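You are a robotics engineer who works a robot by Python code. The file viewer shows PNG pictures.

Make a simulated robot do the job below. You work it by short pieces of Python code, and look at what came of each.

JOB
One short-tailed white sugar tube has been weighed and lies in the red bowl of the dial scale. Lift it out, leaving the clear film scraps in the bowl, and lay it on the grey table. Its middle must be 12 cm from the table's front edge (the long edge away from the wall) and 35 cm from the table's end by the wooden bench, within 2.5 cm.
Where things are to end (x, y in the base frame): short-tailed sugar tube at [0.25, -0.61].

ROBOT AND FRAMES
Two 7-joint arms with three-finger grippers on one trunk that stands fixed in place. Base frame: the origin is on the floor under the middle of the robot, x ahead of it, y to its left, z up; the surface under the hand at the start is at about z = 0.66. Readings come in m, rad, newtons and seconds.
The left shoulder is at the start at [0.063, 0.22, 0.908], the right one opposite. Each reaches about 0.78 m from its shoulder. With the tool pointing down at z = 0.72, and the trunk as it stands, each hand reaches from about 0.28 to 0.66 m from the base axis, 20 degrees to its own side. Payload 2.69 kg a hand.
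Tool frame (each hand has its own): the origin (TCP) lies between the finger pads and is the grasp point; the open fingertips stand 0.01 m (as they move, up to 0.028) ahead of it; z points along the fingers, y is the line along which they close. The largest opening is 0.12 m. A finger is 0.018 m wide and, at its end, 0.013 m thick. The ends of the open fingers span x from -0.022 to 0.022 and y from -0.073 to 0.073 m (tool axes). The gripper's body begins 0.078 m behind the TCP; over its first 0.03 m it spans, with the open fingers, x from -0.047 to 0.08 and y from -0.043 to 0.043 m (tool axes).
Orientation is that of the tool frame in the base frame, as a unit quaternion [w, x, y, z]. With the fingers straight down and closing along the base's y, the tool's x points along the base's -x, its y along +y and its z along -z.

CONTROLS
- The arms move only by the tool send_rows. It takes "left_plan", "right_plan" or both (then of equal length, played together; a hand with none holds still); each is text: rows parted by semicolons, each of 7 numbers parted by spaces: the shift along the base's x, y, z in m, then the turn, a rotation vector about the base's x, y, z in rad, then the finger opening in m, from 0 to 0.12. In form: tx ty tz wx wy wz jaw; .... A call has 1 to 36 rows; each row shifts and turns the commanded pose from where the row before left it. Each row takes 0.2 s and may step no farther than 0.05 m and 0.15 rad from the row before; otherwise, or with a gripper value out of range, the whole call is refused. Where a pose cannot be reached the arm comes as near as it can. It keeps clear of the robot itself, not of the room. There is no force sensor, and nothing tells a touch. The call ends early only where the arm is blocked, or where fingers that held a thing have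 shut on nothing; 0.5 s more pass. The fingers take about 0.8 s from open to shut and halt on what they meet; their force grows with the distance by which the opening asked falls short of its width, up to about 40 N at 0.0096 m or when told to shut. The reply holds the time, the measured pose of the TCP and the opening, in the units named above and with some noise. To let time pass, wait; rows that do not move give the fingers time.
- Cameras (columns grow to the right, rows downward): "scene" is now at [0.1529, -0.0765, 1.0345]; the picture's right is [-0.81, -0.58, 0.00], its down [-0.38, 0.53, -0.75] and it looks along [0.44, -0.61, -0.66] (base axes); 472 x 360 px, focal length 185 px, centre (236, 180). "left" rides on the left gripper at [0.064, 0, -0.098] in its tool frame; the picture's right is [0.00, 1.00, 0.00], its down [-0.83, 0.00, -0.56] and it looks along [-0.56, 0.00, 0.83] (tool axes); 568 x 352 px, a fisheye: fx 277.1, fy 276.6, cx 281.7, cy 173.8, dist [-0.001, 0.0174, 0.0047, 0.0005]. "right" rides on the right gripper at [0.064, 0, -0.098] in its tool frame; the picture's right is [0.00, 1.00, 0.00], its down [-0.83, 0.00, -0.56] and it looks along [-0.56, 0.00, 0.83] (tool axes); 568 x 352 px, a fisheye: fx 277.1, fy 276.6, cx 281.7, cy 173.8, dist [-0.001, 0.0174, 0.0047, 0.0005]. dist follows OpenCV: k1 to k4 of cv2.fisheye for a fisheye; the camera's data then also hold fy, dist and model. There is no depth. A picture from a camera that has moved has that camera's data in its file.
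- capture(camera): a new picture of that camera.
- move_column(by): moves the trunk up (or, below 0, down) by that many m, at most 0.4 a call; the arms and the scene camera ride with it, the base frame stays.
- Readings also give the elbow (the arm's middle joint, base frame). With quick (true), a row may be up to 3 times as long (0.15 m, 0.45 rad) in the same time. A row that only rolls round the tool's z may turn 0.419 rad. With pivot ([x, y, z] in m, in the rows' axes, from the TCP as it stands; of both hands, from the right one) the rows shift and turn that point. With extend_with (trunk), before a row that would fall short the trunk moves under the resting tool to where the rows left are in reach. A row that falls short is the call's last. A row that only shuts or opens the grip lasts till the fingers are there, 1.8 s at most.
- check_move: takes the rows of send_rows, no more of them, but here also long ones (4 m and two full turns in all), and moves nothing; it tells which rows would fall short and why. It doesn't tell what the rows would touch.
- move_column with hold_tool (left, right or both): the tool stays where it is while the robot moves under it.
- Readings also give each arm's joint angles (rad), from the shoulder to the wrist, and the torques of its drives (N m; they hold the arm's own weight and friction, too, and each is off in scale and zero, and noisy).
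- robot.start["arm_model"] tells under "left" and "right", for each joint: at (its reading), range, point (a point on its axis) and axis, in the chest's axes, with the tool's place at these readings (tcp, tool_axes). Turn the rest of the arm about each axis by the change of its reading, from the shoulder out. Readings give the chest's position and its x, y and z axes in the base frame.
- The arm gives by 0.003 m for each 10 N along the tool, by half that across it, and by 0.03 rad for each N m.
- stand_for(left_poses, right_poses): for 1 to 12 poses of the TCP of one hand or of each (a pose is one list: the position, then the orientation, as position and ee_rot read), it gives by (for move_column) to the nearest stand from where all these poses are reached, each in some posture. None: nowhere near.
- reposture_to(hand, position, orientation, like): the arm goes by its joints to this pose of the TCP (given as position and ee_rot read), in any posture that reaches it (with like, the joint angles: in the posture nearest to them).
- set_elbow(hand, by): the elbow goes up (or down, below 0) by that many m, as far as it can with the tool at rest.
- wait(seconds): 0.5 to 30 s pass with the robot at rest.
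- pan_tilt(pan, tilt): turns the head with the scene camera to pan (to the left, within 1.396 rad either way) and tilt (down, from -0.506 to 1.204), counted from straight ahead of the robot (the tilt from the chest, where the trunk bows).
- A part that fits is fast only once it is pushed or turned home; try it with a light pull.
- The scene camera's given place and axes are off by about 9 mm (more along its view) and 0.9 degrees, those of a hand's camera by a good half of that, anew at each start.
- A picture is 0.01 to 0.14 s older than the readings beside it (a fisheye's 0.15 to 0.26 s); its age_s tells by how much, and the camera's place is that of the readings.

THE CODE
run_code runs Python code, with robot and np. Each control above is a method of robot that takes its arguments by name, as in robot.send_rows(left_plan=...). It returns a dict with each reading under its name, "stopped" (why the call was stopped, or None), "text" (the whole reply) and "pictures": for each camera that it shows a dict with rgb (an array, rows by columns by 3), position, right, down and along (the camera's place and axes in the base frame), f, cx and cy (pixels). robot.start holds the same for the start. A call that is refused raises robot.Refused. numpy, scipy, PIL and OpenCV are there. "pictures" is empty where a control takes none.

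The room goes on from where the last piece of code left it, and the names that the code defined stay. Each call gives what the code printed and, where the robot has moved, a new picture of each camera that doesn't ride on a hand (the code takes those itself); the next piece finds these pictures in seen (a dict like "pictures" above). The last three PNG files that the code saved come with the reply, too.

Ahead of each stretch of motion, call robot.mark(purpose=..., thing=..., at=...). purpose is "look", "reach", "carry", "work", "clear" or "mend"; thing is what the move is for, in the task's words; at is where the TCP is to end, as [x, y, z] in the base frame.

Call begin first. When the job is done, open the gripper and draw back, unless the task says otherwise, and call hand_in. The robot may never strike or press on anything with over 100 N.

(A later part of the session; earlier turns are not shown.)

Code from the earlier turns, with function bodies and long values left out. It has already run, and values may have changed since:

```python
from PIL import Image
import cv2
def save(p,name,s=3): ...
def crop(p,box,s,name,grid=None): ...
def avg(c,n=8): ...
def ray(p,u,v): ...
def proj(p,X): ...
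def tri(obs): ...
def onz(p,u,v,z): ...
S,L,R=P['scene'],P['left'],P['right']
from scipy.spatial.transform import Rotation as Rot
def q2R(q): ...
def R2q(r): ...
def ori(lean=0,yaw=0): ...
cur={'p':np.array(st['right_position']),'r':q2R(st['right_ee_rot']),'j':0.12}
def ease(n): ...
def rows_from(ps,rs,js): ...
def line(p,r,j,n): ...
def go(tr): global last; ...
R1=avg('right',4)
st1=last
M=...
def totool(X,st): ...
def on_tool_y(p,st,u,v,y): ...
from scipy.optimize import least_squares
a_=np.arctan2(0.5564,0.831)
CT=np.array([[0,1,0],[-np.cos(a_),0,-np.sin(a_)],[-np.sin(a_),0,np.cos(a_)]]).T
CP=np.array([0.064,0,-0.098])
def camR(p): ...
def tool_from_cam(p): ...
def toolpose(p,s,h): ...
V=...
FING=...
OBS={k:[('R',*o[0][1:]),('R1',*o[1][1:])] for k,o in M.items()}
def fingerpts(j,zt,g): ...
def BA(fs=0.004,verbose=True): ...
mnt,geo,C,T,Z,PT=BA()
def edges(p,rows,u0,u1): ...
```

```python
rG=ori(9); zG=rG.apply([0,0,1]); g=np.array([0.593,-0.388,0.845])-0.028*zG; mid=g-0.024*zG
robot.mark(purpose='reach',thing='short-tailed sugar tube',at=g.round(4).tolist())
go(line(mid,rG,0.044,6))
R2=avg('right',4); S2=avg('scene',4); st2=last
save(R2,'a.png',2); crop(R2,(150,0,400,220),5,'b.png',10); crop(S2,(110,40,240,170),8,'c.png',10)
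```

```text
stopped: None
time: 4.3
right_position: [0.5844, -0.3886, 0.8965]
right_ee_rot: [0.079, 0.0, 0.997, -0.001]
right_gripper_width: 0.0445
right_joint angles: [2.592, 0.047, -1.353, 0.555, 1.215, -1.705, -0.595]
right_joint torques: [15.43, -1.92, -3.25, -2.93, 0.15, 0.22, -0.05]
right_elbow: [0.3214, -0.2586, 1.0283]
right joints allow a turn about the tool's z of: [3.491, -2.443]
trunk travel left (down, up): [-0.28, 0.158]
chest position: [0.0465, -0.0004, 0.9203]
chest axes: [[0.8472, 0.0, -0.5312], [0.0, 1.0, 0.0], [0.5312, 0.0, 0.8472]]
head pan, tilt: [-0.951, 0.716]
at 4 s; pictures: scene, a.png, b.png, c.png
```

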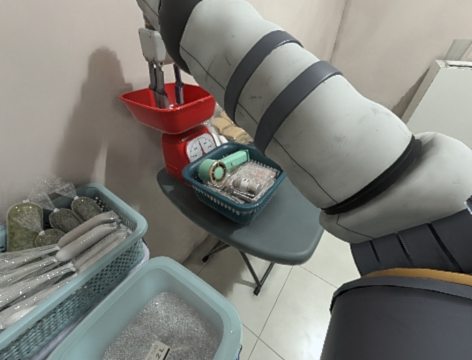

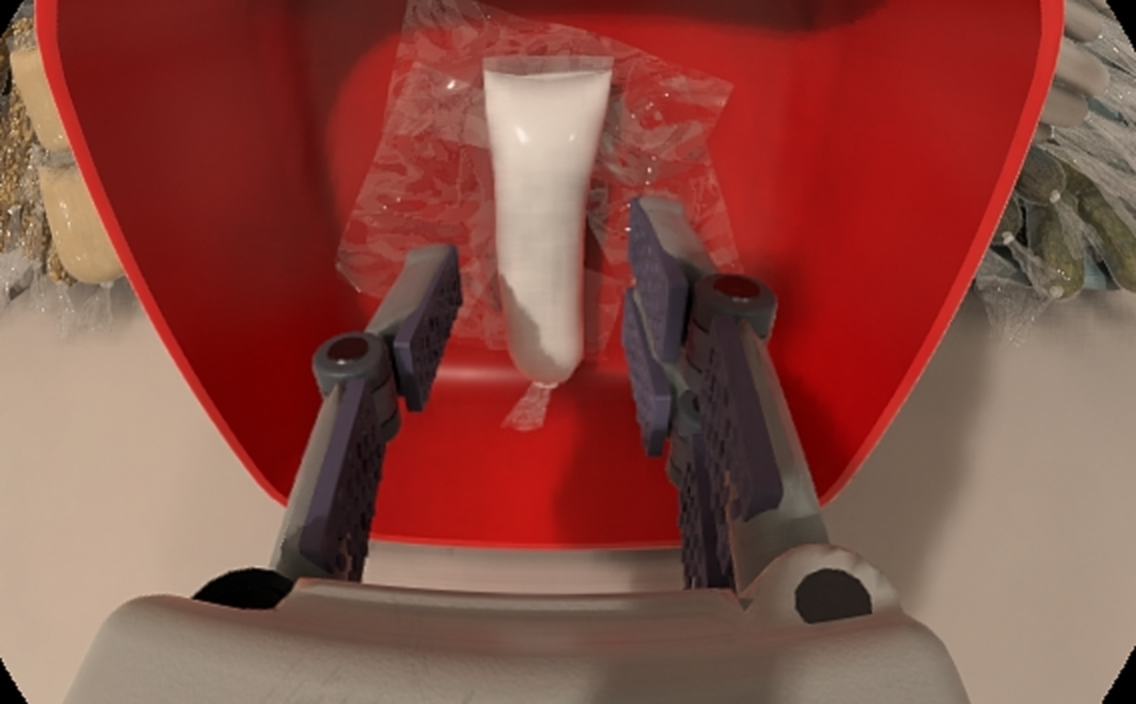

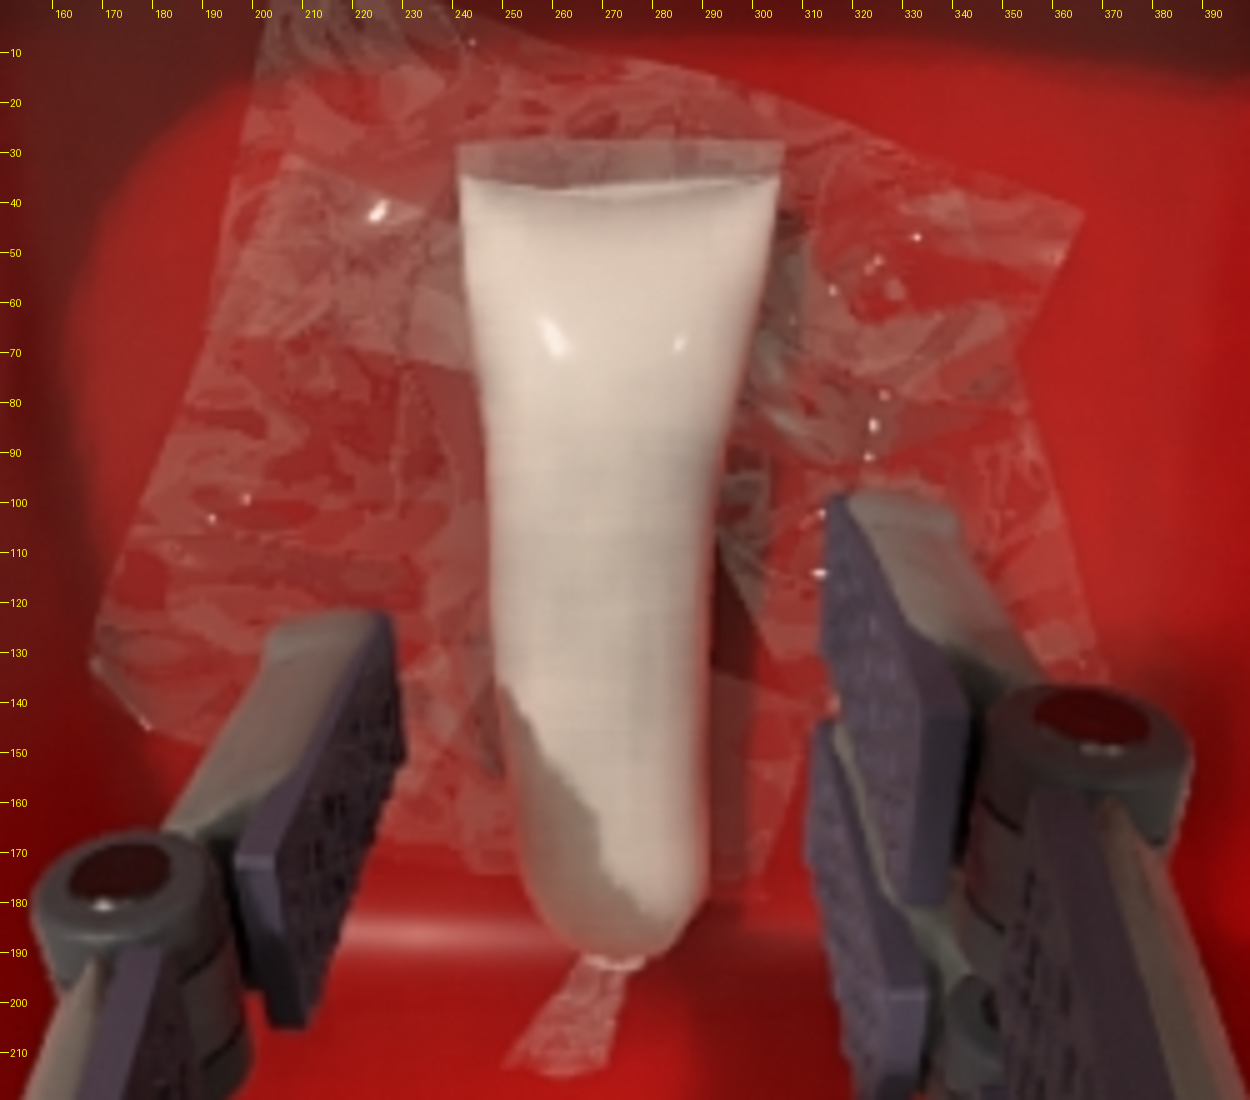

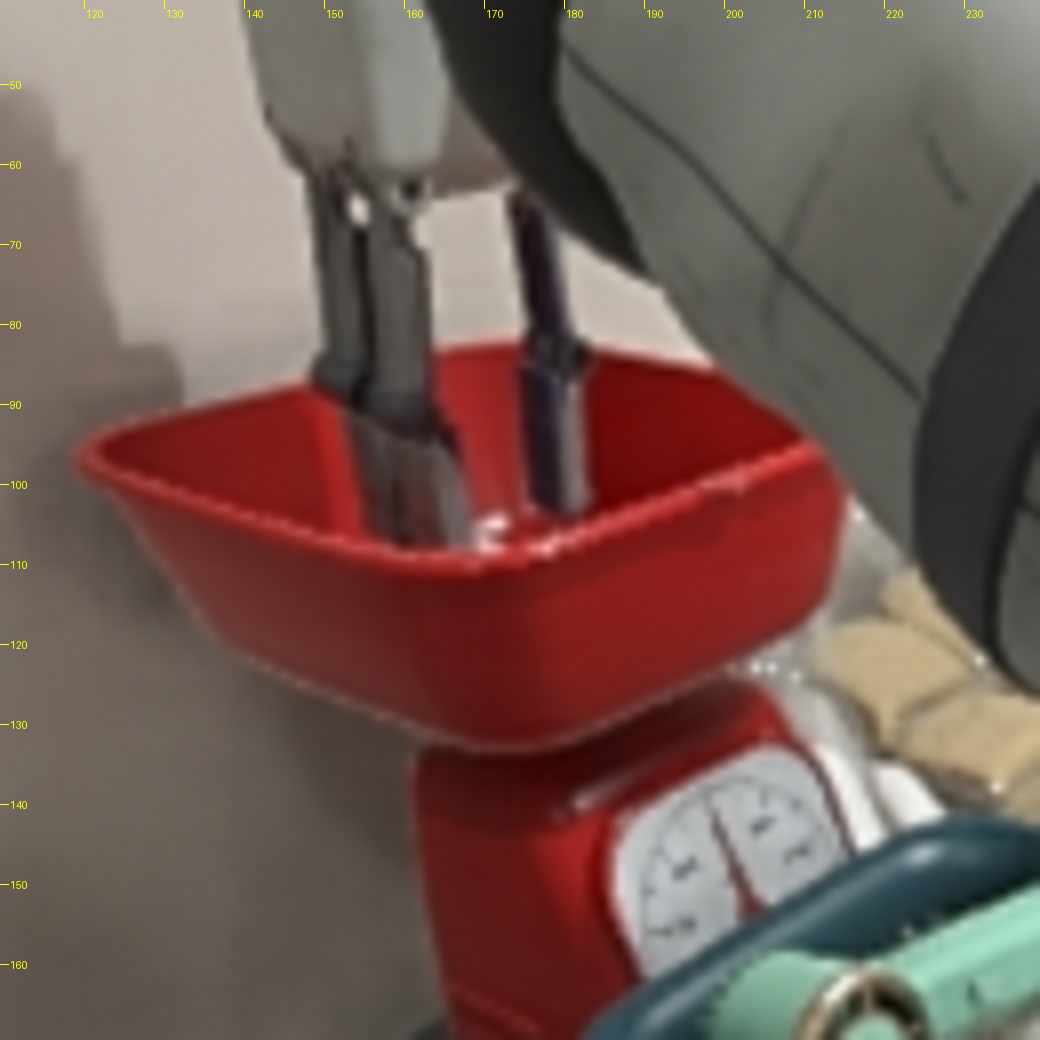

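```python
V['R2']=dict(p=R2,cam='r',T=toolpose(R2,st2,'right'),j=0.0445)
FING['R2']=[(227.5,123),(230.7,151.5),(204,171.7),(210.5,205),(315.3,99),(313.5,129),(335,142.5),(332,180.5),(312.3,144),(310.5,171.5),(326.5,198.5),None]
for k,uv in {'seal L':(241,28.5),'seal R':(306.5,28.2),'seal mid':(274,37.7),'knot':(272,192.3),'tail L':(249.7,212.5),'film A':(366.7,42.2),'film B':(167.3,132),'film D':(191,65),'film F':(352.5,69.5),'film H':(300,175)}.items(): OBS[k].append(('R2',*uv))
OBS['sealR2']=[('R1',307.6,33.7),('R2',305.5,35.3)]; OBS['sealL2']=[('R1',262.3,33.4),('R2',241.5,34.8)]
OBS['film I']=[('R1',238,31),('R2',207,30.5),('R',282,193.7)]
for fs in [0.001,0.01,0.004]:
    mnt,geo,C,T,Z,PT=BA(fs,verbose=fs==0.004)
    print(fs,{k:round(float(v[2]-T['R2'][0][2]+cur['p'][2]),4) for k,v in PT.items() if k[:4] in('seal','film','knot')})
for nm,rows,u0,u1 in [('R2',range(70,135,10),235,305),('R1',range(60,121,10),250,320),('R',range(213,248,5),285,330)]:
    for v,a,b in edges(dict(rgb=np.clip(C[nm]['rgb']*(1.25 if nm=='R2' else 1.1),0,255)),rows,u0,u1):
        A,B=onz(C[nm],a,v,0.848),onz(C[nm],b,v,0.848); print(nm,v,((A+B)/2).round(4),(B-A)[1].round(4))
```

```text
0.001 {'seal L': 0.8421, 'seal R': 0.8428, 'seal mid': 0.842, 'knot': 0.8559, 'film A': 0.8398, 'film B': 0.842, 'film C': 0.8403, 'film D': 0.8441, 'film E': 0.8457, 'film F': 0.8386, 'film G': 0.8443, 'film H': 0.8437, 'sealR2': 0.8407, 'sealL2': 0.8445, 'film I': 0.8413}
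0.01 {'seal L': 0.8424, 'seal R': 0.8417, 'seal mid': 0.841, 'knot': 0.8579, 'film A': 0.8389, 'film B': 0.8418, 'film C': 0.8409, 'film D': 0.8433, 'film E': 0.847, 'film F': 0.838, 'film G': 0.8458, 'film H': 0.8462, 'sealR2': 0.8394, 'sealL2': 0.8437, 'film I': 0.8403}
rms 0.900748091178646
{'r': array([ 0.0049,  0.004 , -0.0062,  0.0067,  0.0072, -0.0002, -0.014 ]), 'l': array([ 0.0027, -0.0027,  0.0009,  0.0177,  0.0051, -0.0049, -0.0033]), 's': array([-0.0004, -0.0021, -0.0114,  0.0034,  0.0093,  0.0002, -0.0014])} [0.0086 0.0129 0.0478 0.0013] {'R': np.float64(0.009871094008398026), 'R1': np.float64(0.027191554880544113), 'L': np.float64(0.009609274291318273), 'R2': np.float64(0.027989428255522086)}
R [ 0.3642 -0.4307  1.0379]
R1 [ 0.5597 -0.3949  0.9589]
L [ 0.3431 -0.0195  1.0353]
R2 [ 0.5844 -0.3874  0.8959]
seal L [ 0.5355 -0.4035  0.8417] [0.001  0.0007 0.0019] [1.0, 0.3, 0.5, 0.2]
seal R [ 0.5354 -0.369   0.8418] [0.0011 0.0007 0.0025] [0.4, 0.6, 0.2]
seal mid [ 0.5414 -0.3862  0.841 ] [0.0012 0.0007 0.0025] [0.1, 0.2, 0.1]
knot [ 0.6447 -0.3882  0.8566] [0.0033 0.0008 0.0032] [0.8, 0.4, 0.4, 0.6]
tail L [ 0.6551 -0.4036  0.8666] [0.0044 0.0009 0.0039] [0.2, 0.3, 0.2]
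film A [ 0.5415 -0.3344  0.8389] [0.0012 0.001  0.0026] [0.3, 0.9, 0.6]
film B [ 0.6021 -0.4599  0.8415] [0.0019 0.0013 0.0026] [0.6, 0.3, 0.2]
film C [ 0.6351 -0.4366  0.8402] [0.0039 0.0012 0.0044] [0.2, 0.1]
film D [ 0.555  -0.4334  0.8432] [0.0013 0.0009 0.0024] [0.5, 0.7, 0.4]
film E [ 0.6099 -0.3617  0.8459] [0.0039 0.0011 0.005 ] [0.2, 0.1]
film F [ 0.5597 -0.3399  0.8378] [0.0015 0.001  0.003 ] [0.2, 0.3, 0.2]
film G [ 0.6117 -0.3154  0.8447] [0.0039 0.002  0.005 ] [0.1, 0.0]
film H [ 0.6385 -0.3674  0.8446] [0.0057 0.0011 0.0063] [0.7, 0.3, 0.5]
spout [ 0.4667 -0.3883  0.9031] [0.0013 0.0009 0.0017] [0.3, 0.5]
needle [ 0.5115 -0.3984  0.7852] [0.0018 0.0011 0.0023] [1.5, 0.7, 1.0]
t4a [ 0.3248 -0.661   0.6649] [0.0019 0.0033 0.0044] [0.1, 0.2, 0.2]
t4b [ 0.3299 -0.628   0.6631] [0.0019 0.0029 0.0042] [0.4, 0.4, 0.3]
t4k [ 0.4583 -0.6661  0.671 ] [0.0023 0.0034 0.0045] [0.1, 0.2, 0.6]
fan [ 0.3892 -0.3403  0.7595] [0.0014 0.0011 0.0022] [0.0, 0.1, 0.1]
t1a [ 0.3302 -0.8541  0.6611] [0.0025 0.008  0.0078] [0.1, 0.2]
bagknot1 [ 0.678  -0.7078  0.7367] [0.0042 0.0044 0.0051] [0.1, 0.1]
bagknot2 [ 0.6632 -0.6272  0.7372] [0.0038 0.0034 0.005 ] [0.2, 0.1]
bagcorner [ 0.5082 -0.6507  0.7181] [0.0019 0.0027 0.0034] [0.3, 0.2, 0.1]
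grainknot [ 0.5366 -0.8152  0.7101] [0.0028 0.0051 0.005 ] [0.2, 0.1]
sealR2 [ 0.54   -0.3691  0.8395] [0.002  0.0009 0.0066] [0.1, 0.1]
sealL2 [ 0.5387 -0.4032  0.8436] [0.0016 0.0009 0.005 ] [0.0, 0.0]
film I [ 0.5361 -0.4223  0.8403] [0.0011 0.0008 0.0025] [1.5, 0.7, 0.8]
0.004 {'seal L': 0.8421, 'seal R': 0.8422, 'seal mid': 0.8414, 'knot': 0.857, 'film A': 0.8393, 'film B': 0.8419, 'film C': 0.8406, 'film D': 0.8437, 'film E': 0.8464, 'film F': 0.8383, 'film G': 0.8451, 'film H': 0.845, 'sealR2': 0.84, 'sealL2': 0.8441, 'film I': 0.8407}
R2 70 [ 0.5578 -0.3879  0.848 ] 0.0291
R2 80 [ 0.5639 -0.388   0.848 ] 0.0272
R2 90 [ 0.5702 -0.3889  0.848 ] 0.0248
R2 100 [ 0.5766 -0.3894  0.848 ] 0.0238
R2 110 [ 0.5833 -0.3897  0.848 ] 0.0238
R2 120 [ 0.5903 -0.39    0.848 ] 0.0241
R2 130 [ 0.5976 -0.3902  0.848 ] 0.0235
R1 60 [ 0.5593 -0.3875  0.848 ] 0.0287
R1 70 [ 0.5681 -0.388   0.848 ] 0.0262
R1 80 [ 0.5772 -0.3886  0.848 ] 0.0253
R1 90 [ 0.5868 -0.3892  0.848 ] 0.0252
R1 100 [ 0.5968 -0.3892  0.848 ] 0.0254
R1 110 [ 0.6072 -0.389   0.848 ] 0.0248
R1 120 [ 0.6182 -0.3885  0.848 ] 0.0247
R 213 [ 0.5643 -0.3869  0.848 ] 0.0279
R 218 [ 0.5742 -0.3875  0.848 ] 0.026
R 223 [ 0.5845 -0.3885  0.848 ] 0.0257
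R 228 [ 0.5952 -0.3889  0.848 ] 0.0257
R 233 [ 0.6062 -0.3886  0.848 ] 0.0253
R 238 [ 0.6178 -0.3883  0.848 ] 0.0247
R 243 [ 0.6298 -0.3879  0.848 ] 0.025
at 4 s; pictures: none, as the robot has not moved
```

```python
g=np.array([0.593,-0.3892,0.8462])-0.028*zG
robot.mark(purpose='reach',thing='short-tailed sugar tube',at=g.round(4).tolist())
tr=line(g,rG,0.036,4)
for j in [0.028,0.019]:
    tr[0].append(g); tr[1].append(rG); tr[2].append(j)
go(tr)
R3=avg('right',4); S3=avg('scene',4); st3=last
save(R3,'a.png',2); crop(R3,(140,20,400,250),5,'b.png',10); crop(S3,(110,40,240,170),8,'c.png',10)
```

```text
stopped: None
time: 6.6
right_position: [0.5884, -0.3904, 0.8728]
right_ee_rot: [0.08, 0.001, 0.997, -0.001]
right_gripper_width: 0.0172
right_joint angles: [2.562, 0.019, -1.332, 0.627, 1.215, -1.649, -0.627]
right_joint torques: [15.98, -2.25, -3.79, -2.85, 0.13, 0.25, -0.09]
right_elbow: [0.3278, -0.2513, 1.0242]
right joints allow a turn about the tool's z of: [3.665, -2.443]
trunk travel left (down, up): [-0.28, 0.158]
chest position: [0.0465, -0.0004, 0.9202]
chest axes: [[0.8472, 0.0, -0.5313], [0.0, 1.0, 0.0], [0.5313, 0.0, 0.8472]]
head pan, tilt: [-0.951, 0.716]
at 7 s; pictures: scene, a.png, b.png, c.png
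```

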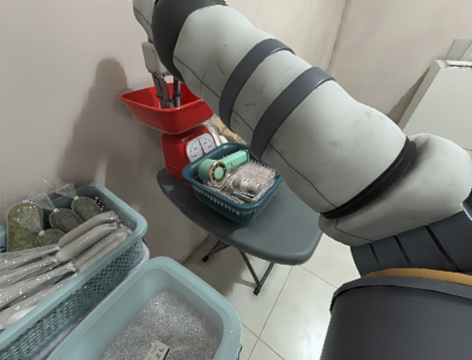

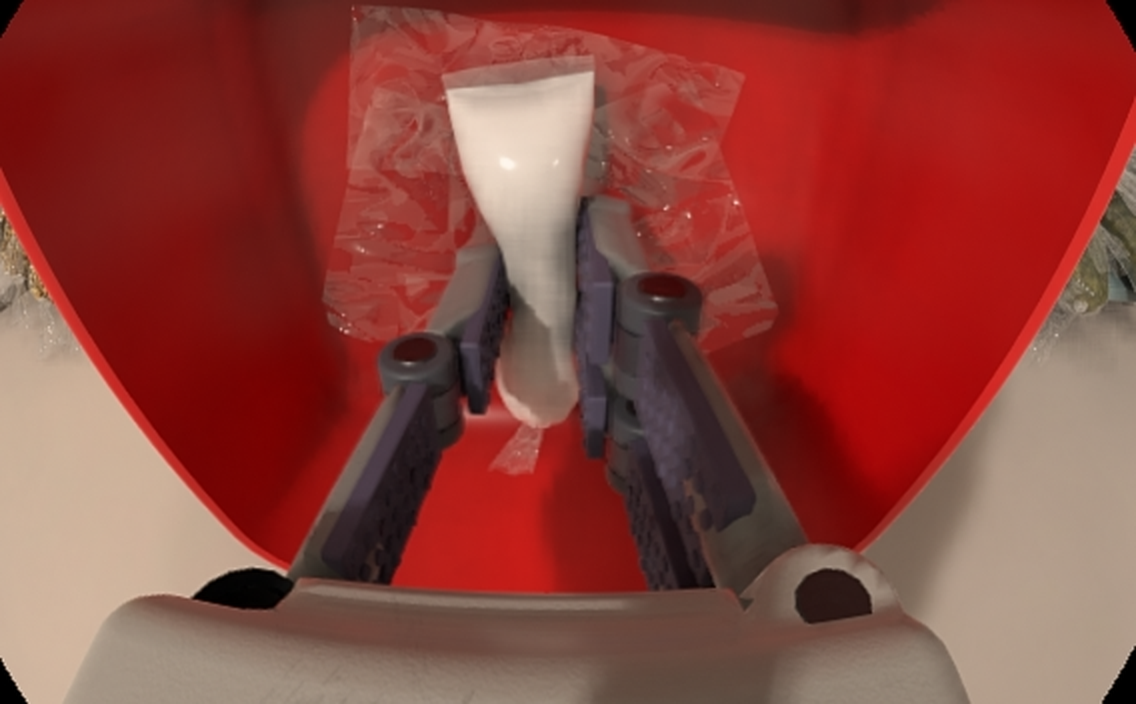

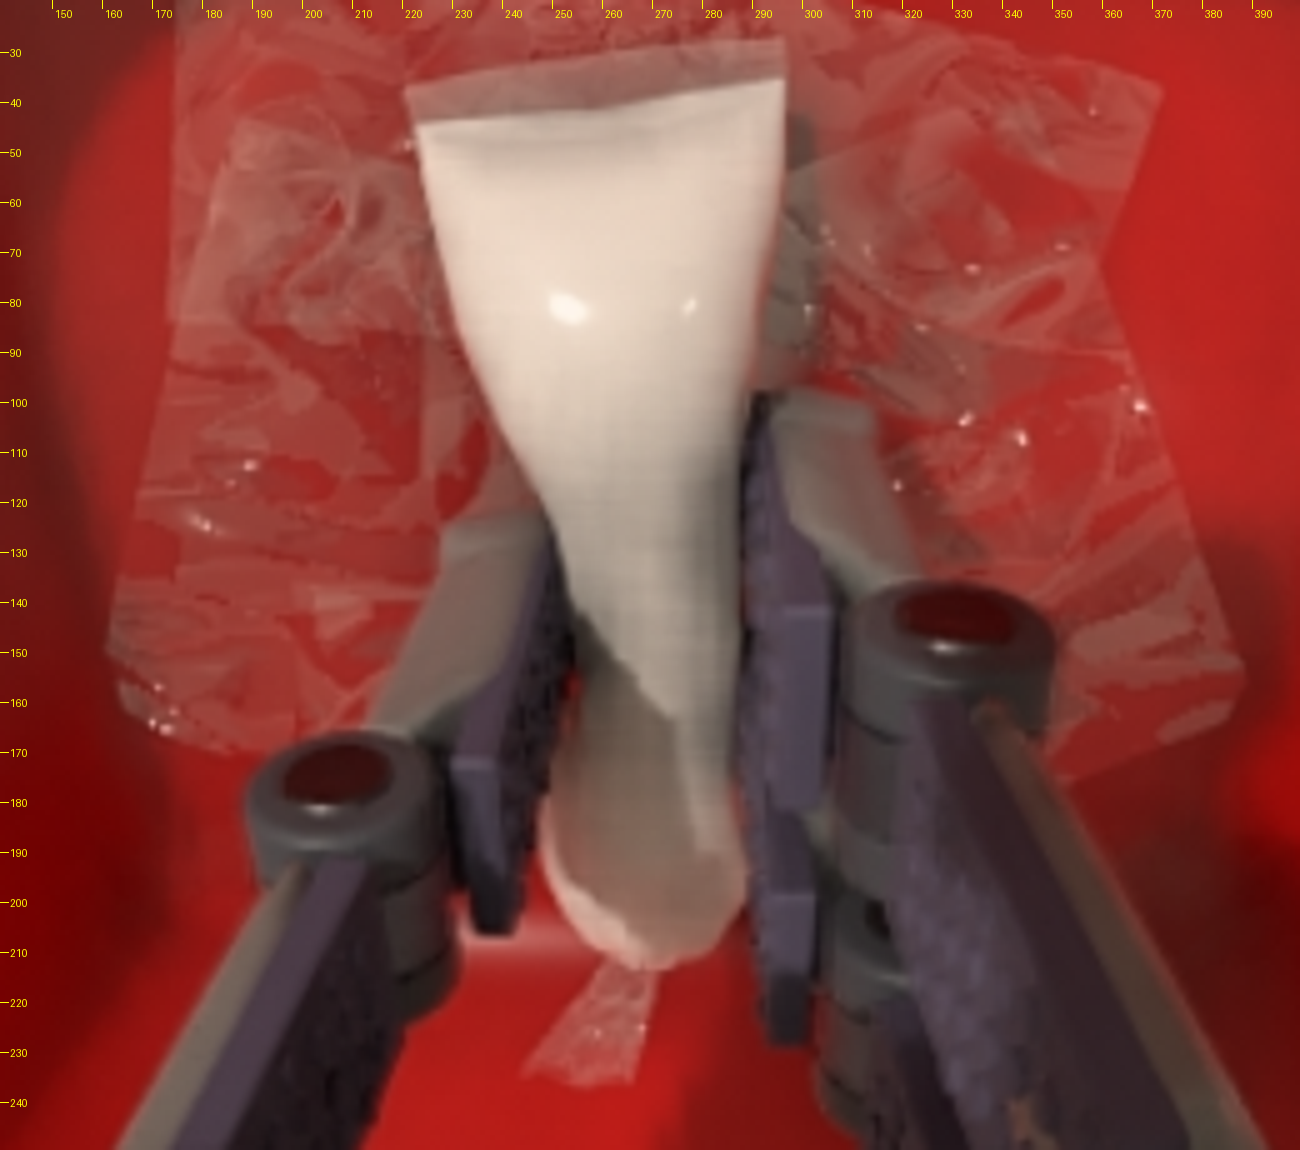

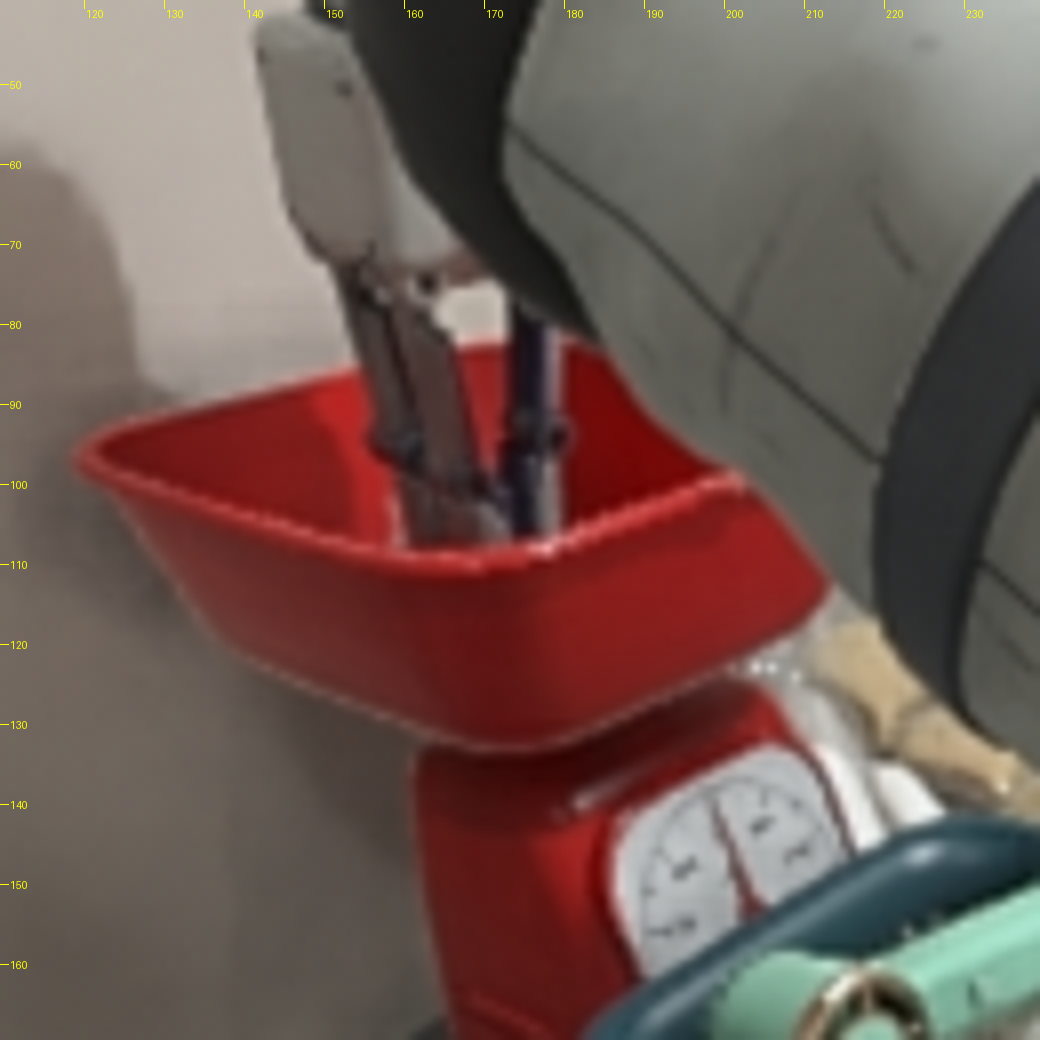

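```python
up=[0.576,-0.3892,0.932]
tr=line(up,ori(12),0.019,6)
print(robot.check_move(right_plan=rows_from(*tr))['text'])
robot.mark(purpose='carry',thing='short-tailed sugar tube',at=up)
go(tr)
R4=avg('right',4); S4=avg('scene',4); L4=avg('left',4); st4=last
save(R4,'a.png',2); crop(L4,(0,140,180,300),6,'b.png',10); crop(S4,(110,40,240,170),8,'c.png',10)
```

```text
every row is in reach
stopped: None
time: 11.6
right_position: [0.5768, -0.3899, 0.9316]
right_ee_rot: [0.104, 0.002, 0.995, -0.001]
right_gripper_width: 0.019
right_joint angles: [2.653, 0.023, -1.4, 0.611, 1.246, -1.728, -0.628]
right_joint torques: [14.88, -2.0, -3.55, -2.93, 0.16, 0.3, -0.05]
right_elbow: [0.317, -0.2555, 1.0497]
right joints allow a turn about the tool's z of: [3.665, -2.443]
trunk travel left (down, up): [-0.28, 0.158]
chest position: [0.0464, -0.0004, 0.9212]
chest axes: [[0.8478, 0.0, -0.5303], [0.0, 1.0, 0.0], [0.5303, 0.0, 0.8478]]
head pan, tilt: [-0.951, 0.716]
at 12 s; pictures: scene, a.png, b.png, c.png
```

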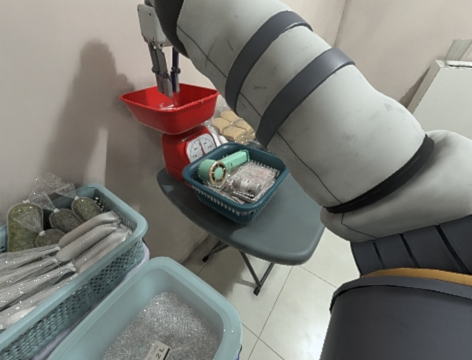

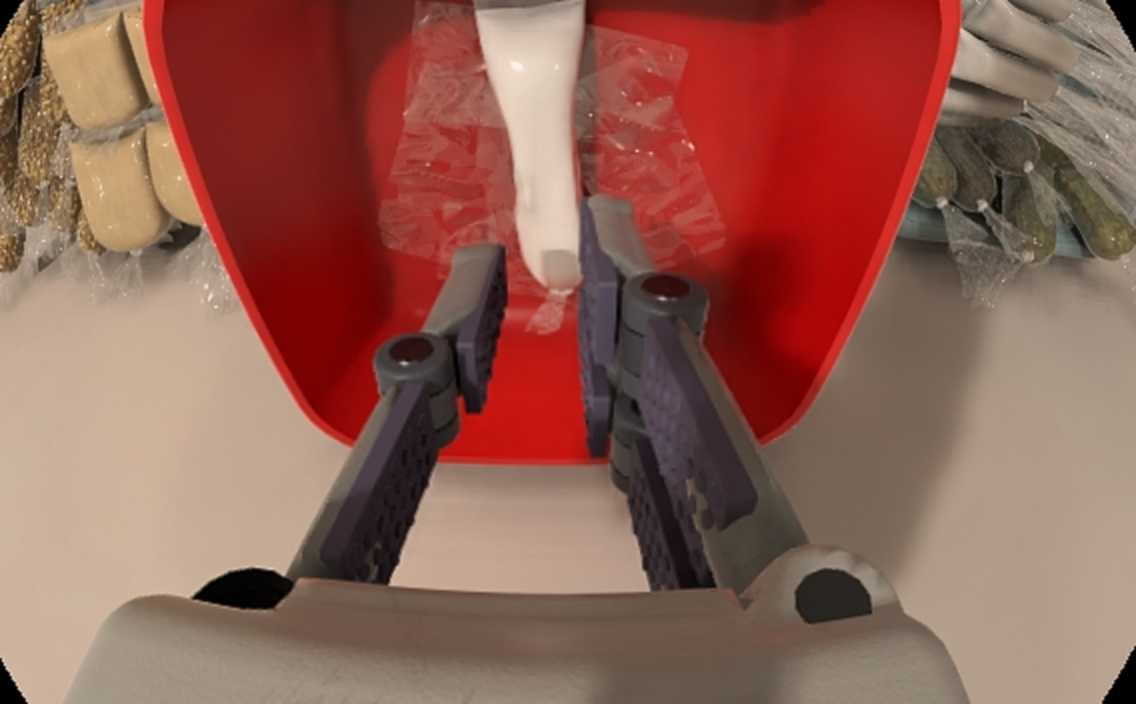

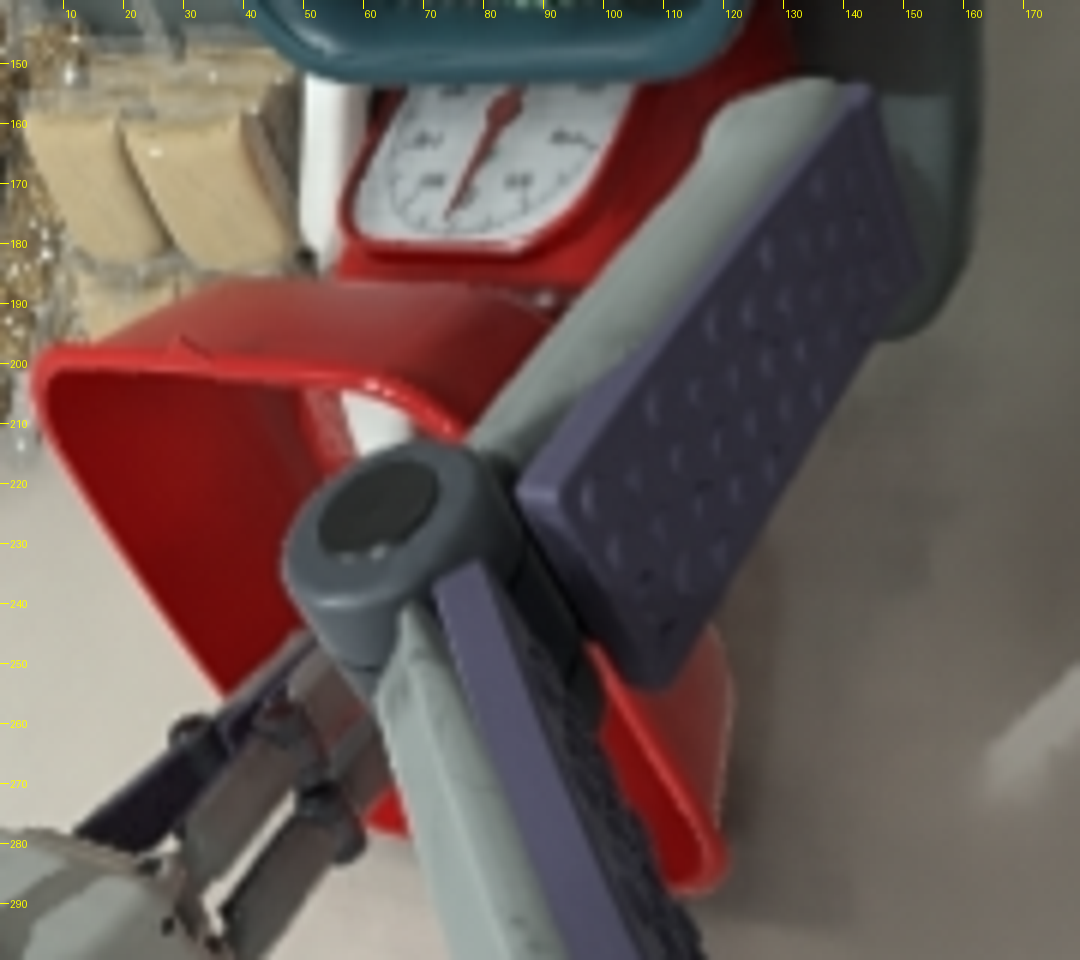

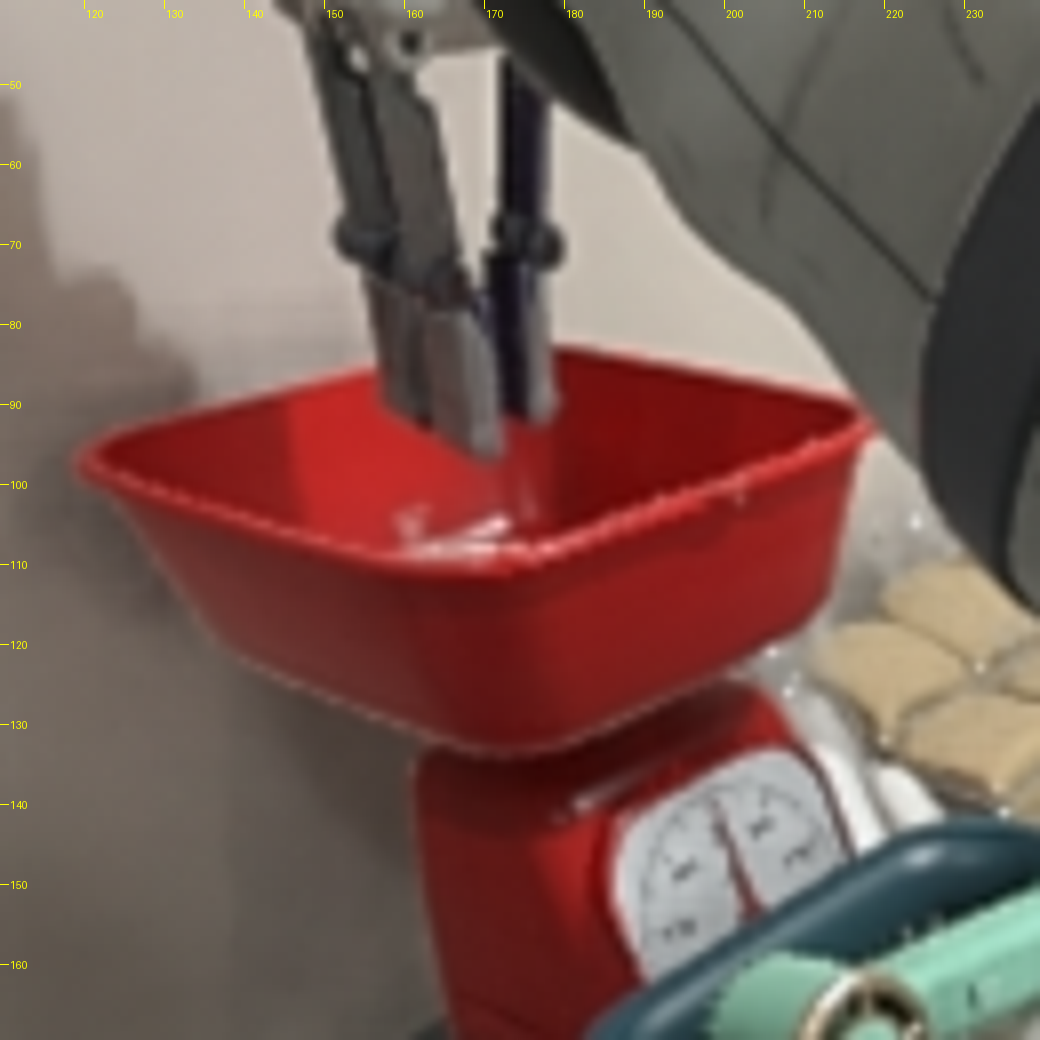

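```python
def cal(p,st,h='right'):
    t,rt=toolpose(p,st,h); mm=mnt[h[0]]; r=rt*Rot.from_matrix(CT); pos=t+rt.apply(CP)+r.apply(mm[:3]); A=(r*Rot.from_rotvec(mm[3:6])).as_matrix()
    q=dict(p); q.update(position=pos,right=A[:,0],down=A[:,1],along=A[:,2],f=p['f']*(1+mm[6]),fy=p['fy']*(1+mm[6])); return q
def ortho(p,z,x0,x1,y0,y1,res=0.0003,grid=0.01):
    xs=np.arange(x0,x1,res); ys=np.arange(y0,y1,res); Y,X=np.meshgrid(ys,xs)
    uv=proj(p,np.stack([X.ravel(),Y.ravel(),np.full(X.size,z)],1)).astype(np.float32)
    im=cv2.remap(p['rgb'],uv[:,0].reshape(X.shape),uv[:,1].reshape(X.shape),cv2.INTER_CUBIC)
    for x in np.arange(np.ceil(x0/grid)*grid,x1,grid):
        i=int((x-x0)/res); cv2.putText(im,f'{x:.2f}',(0,i+4),0,0.4,(255,255,0))
        for y in np.arange(np.ceil(y0/grid)*grid,y1,grid): cv2.circle(im,(int((y-y0)/res),i),1,(0,255,255),-1)
    for y in np.arange(np.ceil(y0/grid)*grid,y1,grid*2): cv2.putText(im,f'{y:.2f}',(int((y-y0)/res)-22,12),0,0.4,(255,255,0))
    return im
R4b=avg('right',4)
c3,c4=cal(R3,st3),cal(R4b,st4)
Image.fromarray(np.hstack([ortho(c,0.848,0.50,0.68,-0.47,-0.31) for c in [C['R1'],c3,c4]])).save('a.png')
crop(R4b,(180,0,380,180),7,'b.png',10)
for v,a,b in edges(c4,range(10,125,10),225,293):
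    A,B=onz(c4,a,v,0.848),onz(c4,b,v,0.848); print(v,((A+B)/2).round(4),(B-A)[1].round(4))
```

```text
10 [ 0.5247 -0.3946  0.848 ] 0.0312
20 [ 0.5313 -0.3947  0.848 ] 0.0298
30 [ 0.538  -0.3944  0.848 ] 0.028
40 [ 0.545  -0.3942  0.848 ] 0.0257
50 [ 0.552  -0.3936  0.848 ] 0.0231
60 [ 0.5594 -0.3926  0.848 ] 0.0211
70 [ 0.5668 -0.3918  0.848 ] 0.0199
80 [ 0.5745 -0.391   0.848 ] 0.0197
90 [ 0.5824 -0.3906  0.848 ] 0.0204
100 [ 0.5908 -0.3901  0.848 ] 0.021
110 [ 0.5994 -0.3898  0.848 ] 0.023
120 [ 0.6085 -0.389   0.848 ] 0.0221
at 15 s; pictures: a.png, b.png
```

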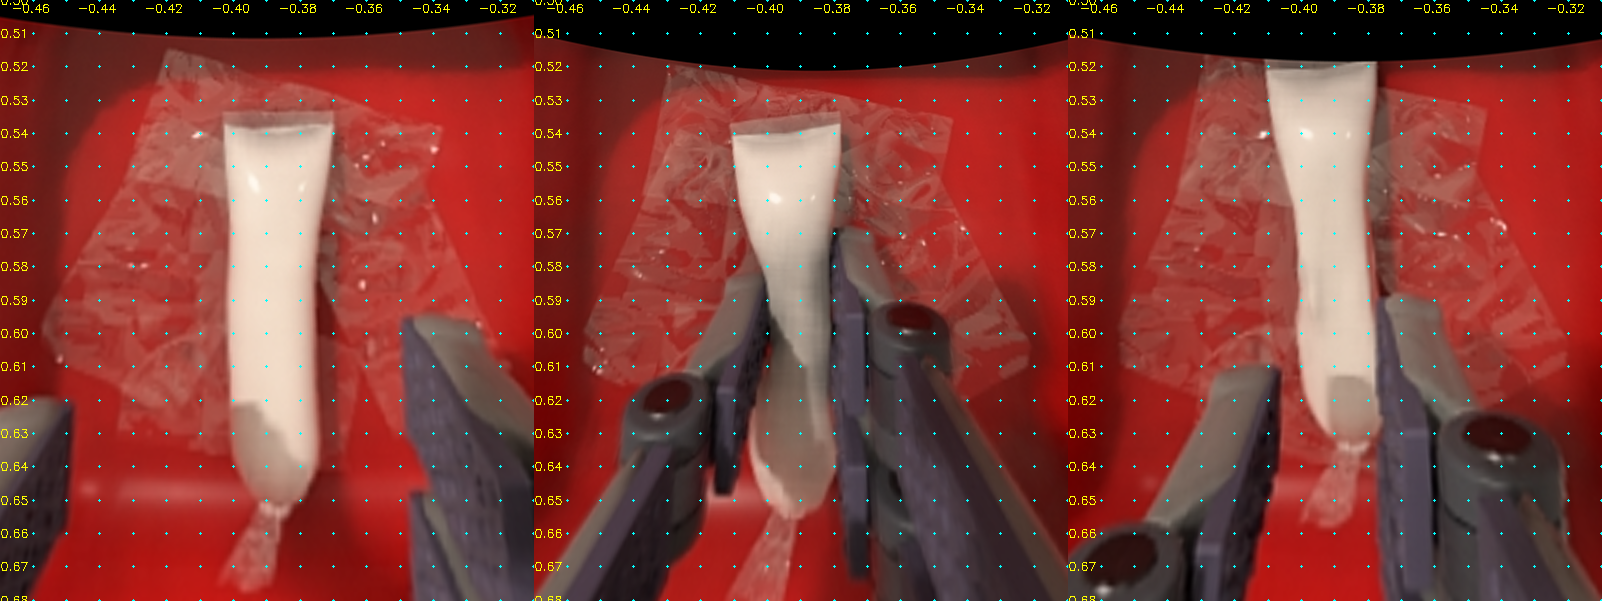

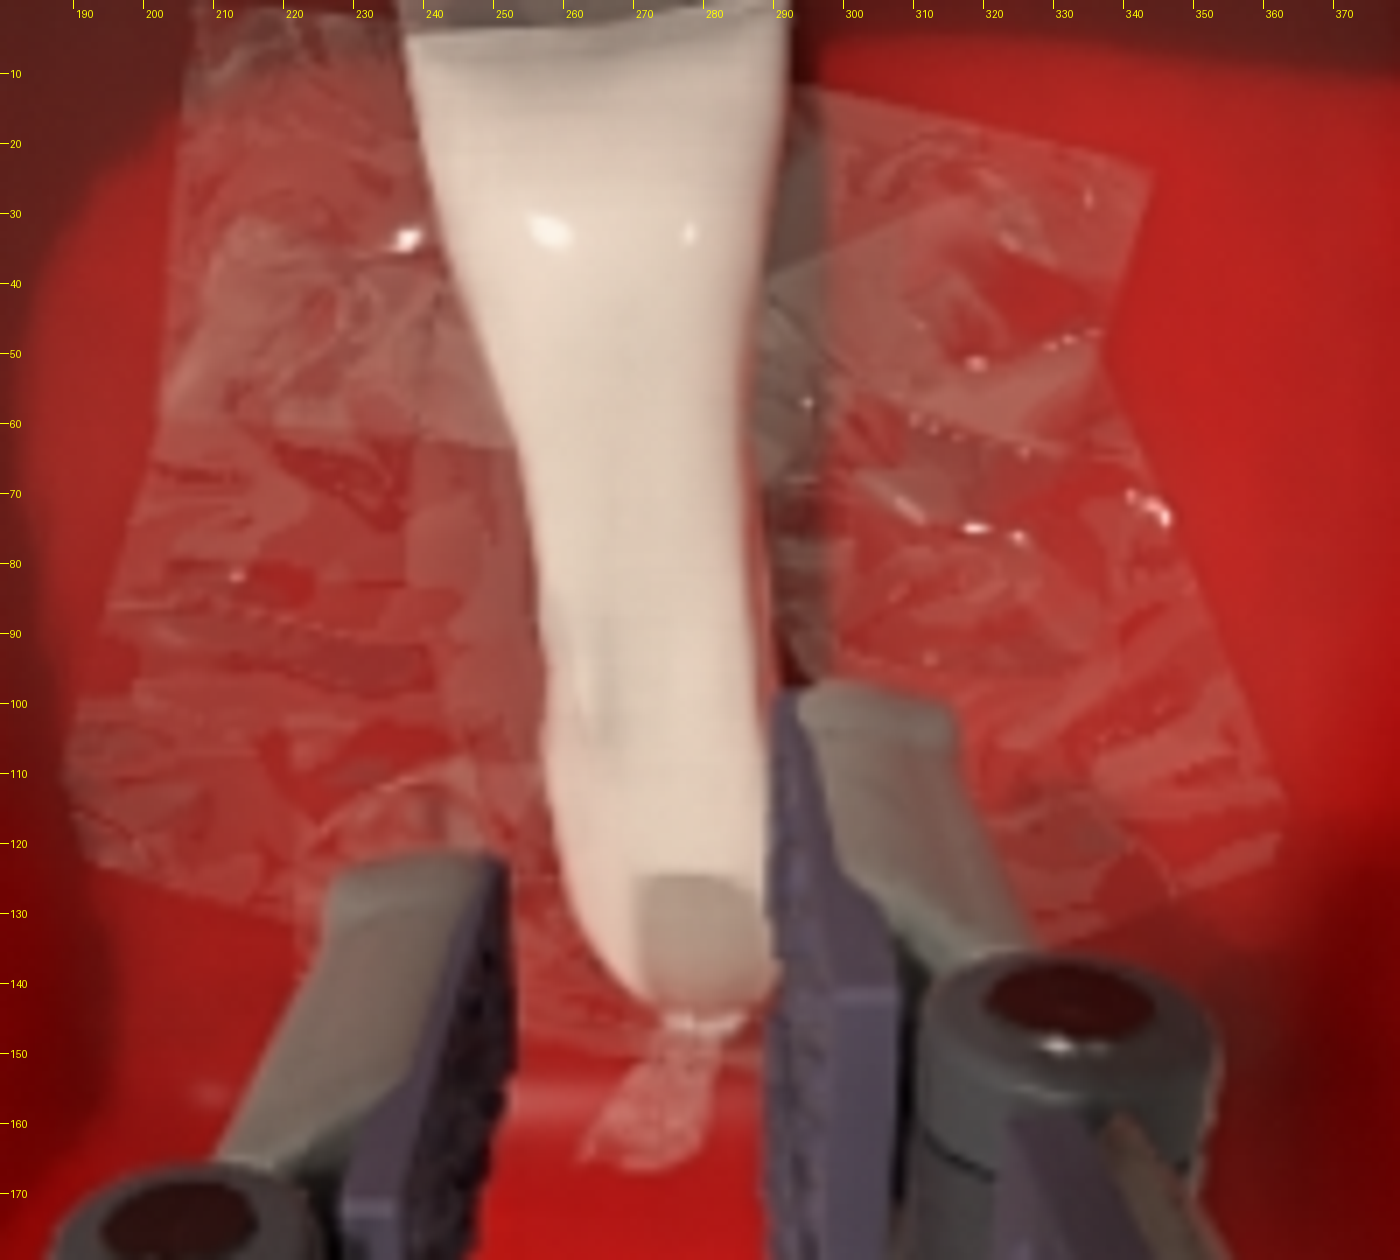

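```python
def bez(pts,n,s=None):
    pts=np.array(pts,float); from math import comb
    t=np.linspace(0,1,400); k=len(pts)-1
    B=sum(comb(k,i)*((1-t)**(k-i)*t**i)[:,None]*pts[i] for i in range(k+1))
    a=np.r_[0,np.cumsum(np.linalg.norm(np.diff(B,axis=0),axis=1))]; a/=a[-1]
    s=ease(n) if s is None else s
    return [np.array([np.interp(x,a,B[:,i]) for i in range(3)]) for x in s]
for lean in [2,3,4,5,6]:
    r=ori(lean,4); z=r.apply([0,0,1]); g=np.array([0.575,-0.3912,0.8462])-0.028*z
    tr=line(g,r,0.032,7); tr=(bez([cur['p'],g+[-0.003,0,0.03],g],7),tr[1],[0.032]*7)
    print(lean,g.round(4),robot.check_move(right_plan=rows_from(*tr))['text'])
```

```text
2 [ 0.574  -0.3913  0.8742] every row is in reach
3 [ 0.5735 -0.3913  0.8742] every row is in reach
4 [ 0.5731 -0.3913  0.8741] every row is in reach
5 [ 0.5726 -0.3914  0.8741] every row is in reach
6 [ 0.5721 -0.3914  0.874 ] every row is in reach
at 18 s; pictures: scene
```

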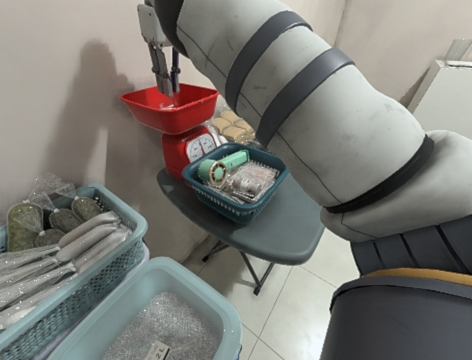

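```python
rG=ori(3,4); zG=rG.apply([0,0,1]); g=np.array([0.575,-0.3908,0.8460])-0.028*zG
tr=line(g,rG,0.032,7); tr=(bez([cur['p'],g+[-0.003,0,0.03],g],7),tr[1],[0.032]*7)
for j in [0.022,0.009]:
    tr[0].append(g); tr[1].append(rG); tr[2].append(j)
robot.mark(purpose='mend',thing='short-tailed sugar tube',at=g.round(4).tolist())
go(tr)
R5=avg('right',3); S5=avg('scene',2); st5=last
c5=cal(R5,st5)
Image.fromarray(np.hstack([ortho(c,0.842,0.50,0.68,-0.47,-0.31) for c in [c4,c5]])).save('a.png')
crop(R5,(140,20,400,250),5,'b.png',10); crop(S5,(110,40,240,170),8,'c.png',10)
```

```text
stopped: None
time: 21.3
right_position: [0.5742, -0.393, 0.8738]
right_ee_rot: [0.028, -0.035, 0.999, 0.0]
right_gripper_width: 0.0095
right_joint angles: [2.534, 0.105, -1.353, 0.443, 1.194, -1.777, -0.621]
right_joint torques: [16.08, -2.5, -2.94, -2.47, 0.04, 0.12, -0.09]
right_elbow: [0.3282, -0.2762, 1.0129]
right joints allow a turn about the tool's z of: [3.665, -2.443]
trunk travel left (down, up): [-0.28, 0.158]
chest position: [0.0464, -0.0004, 0.9212]
chest axes: [[0.8478, 0.0, -0.5303], [0.0, 1.0, 0.0], [0.5303, 0.0, 0.8478]]
head pan, tilt: [-0.951, 0.716]
at 22 s; pictures: scene, a.png, b.png, c.png
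```

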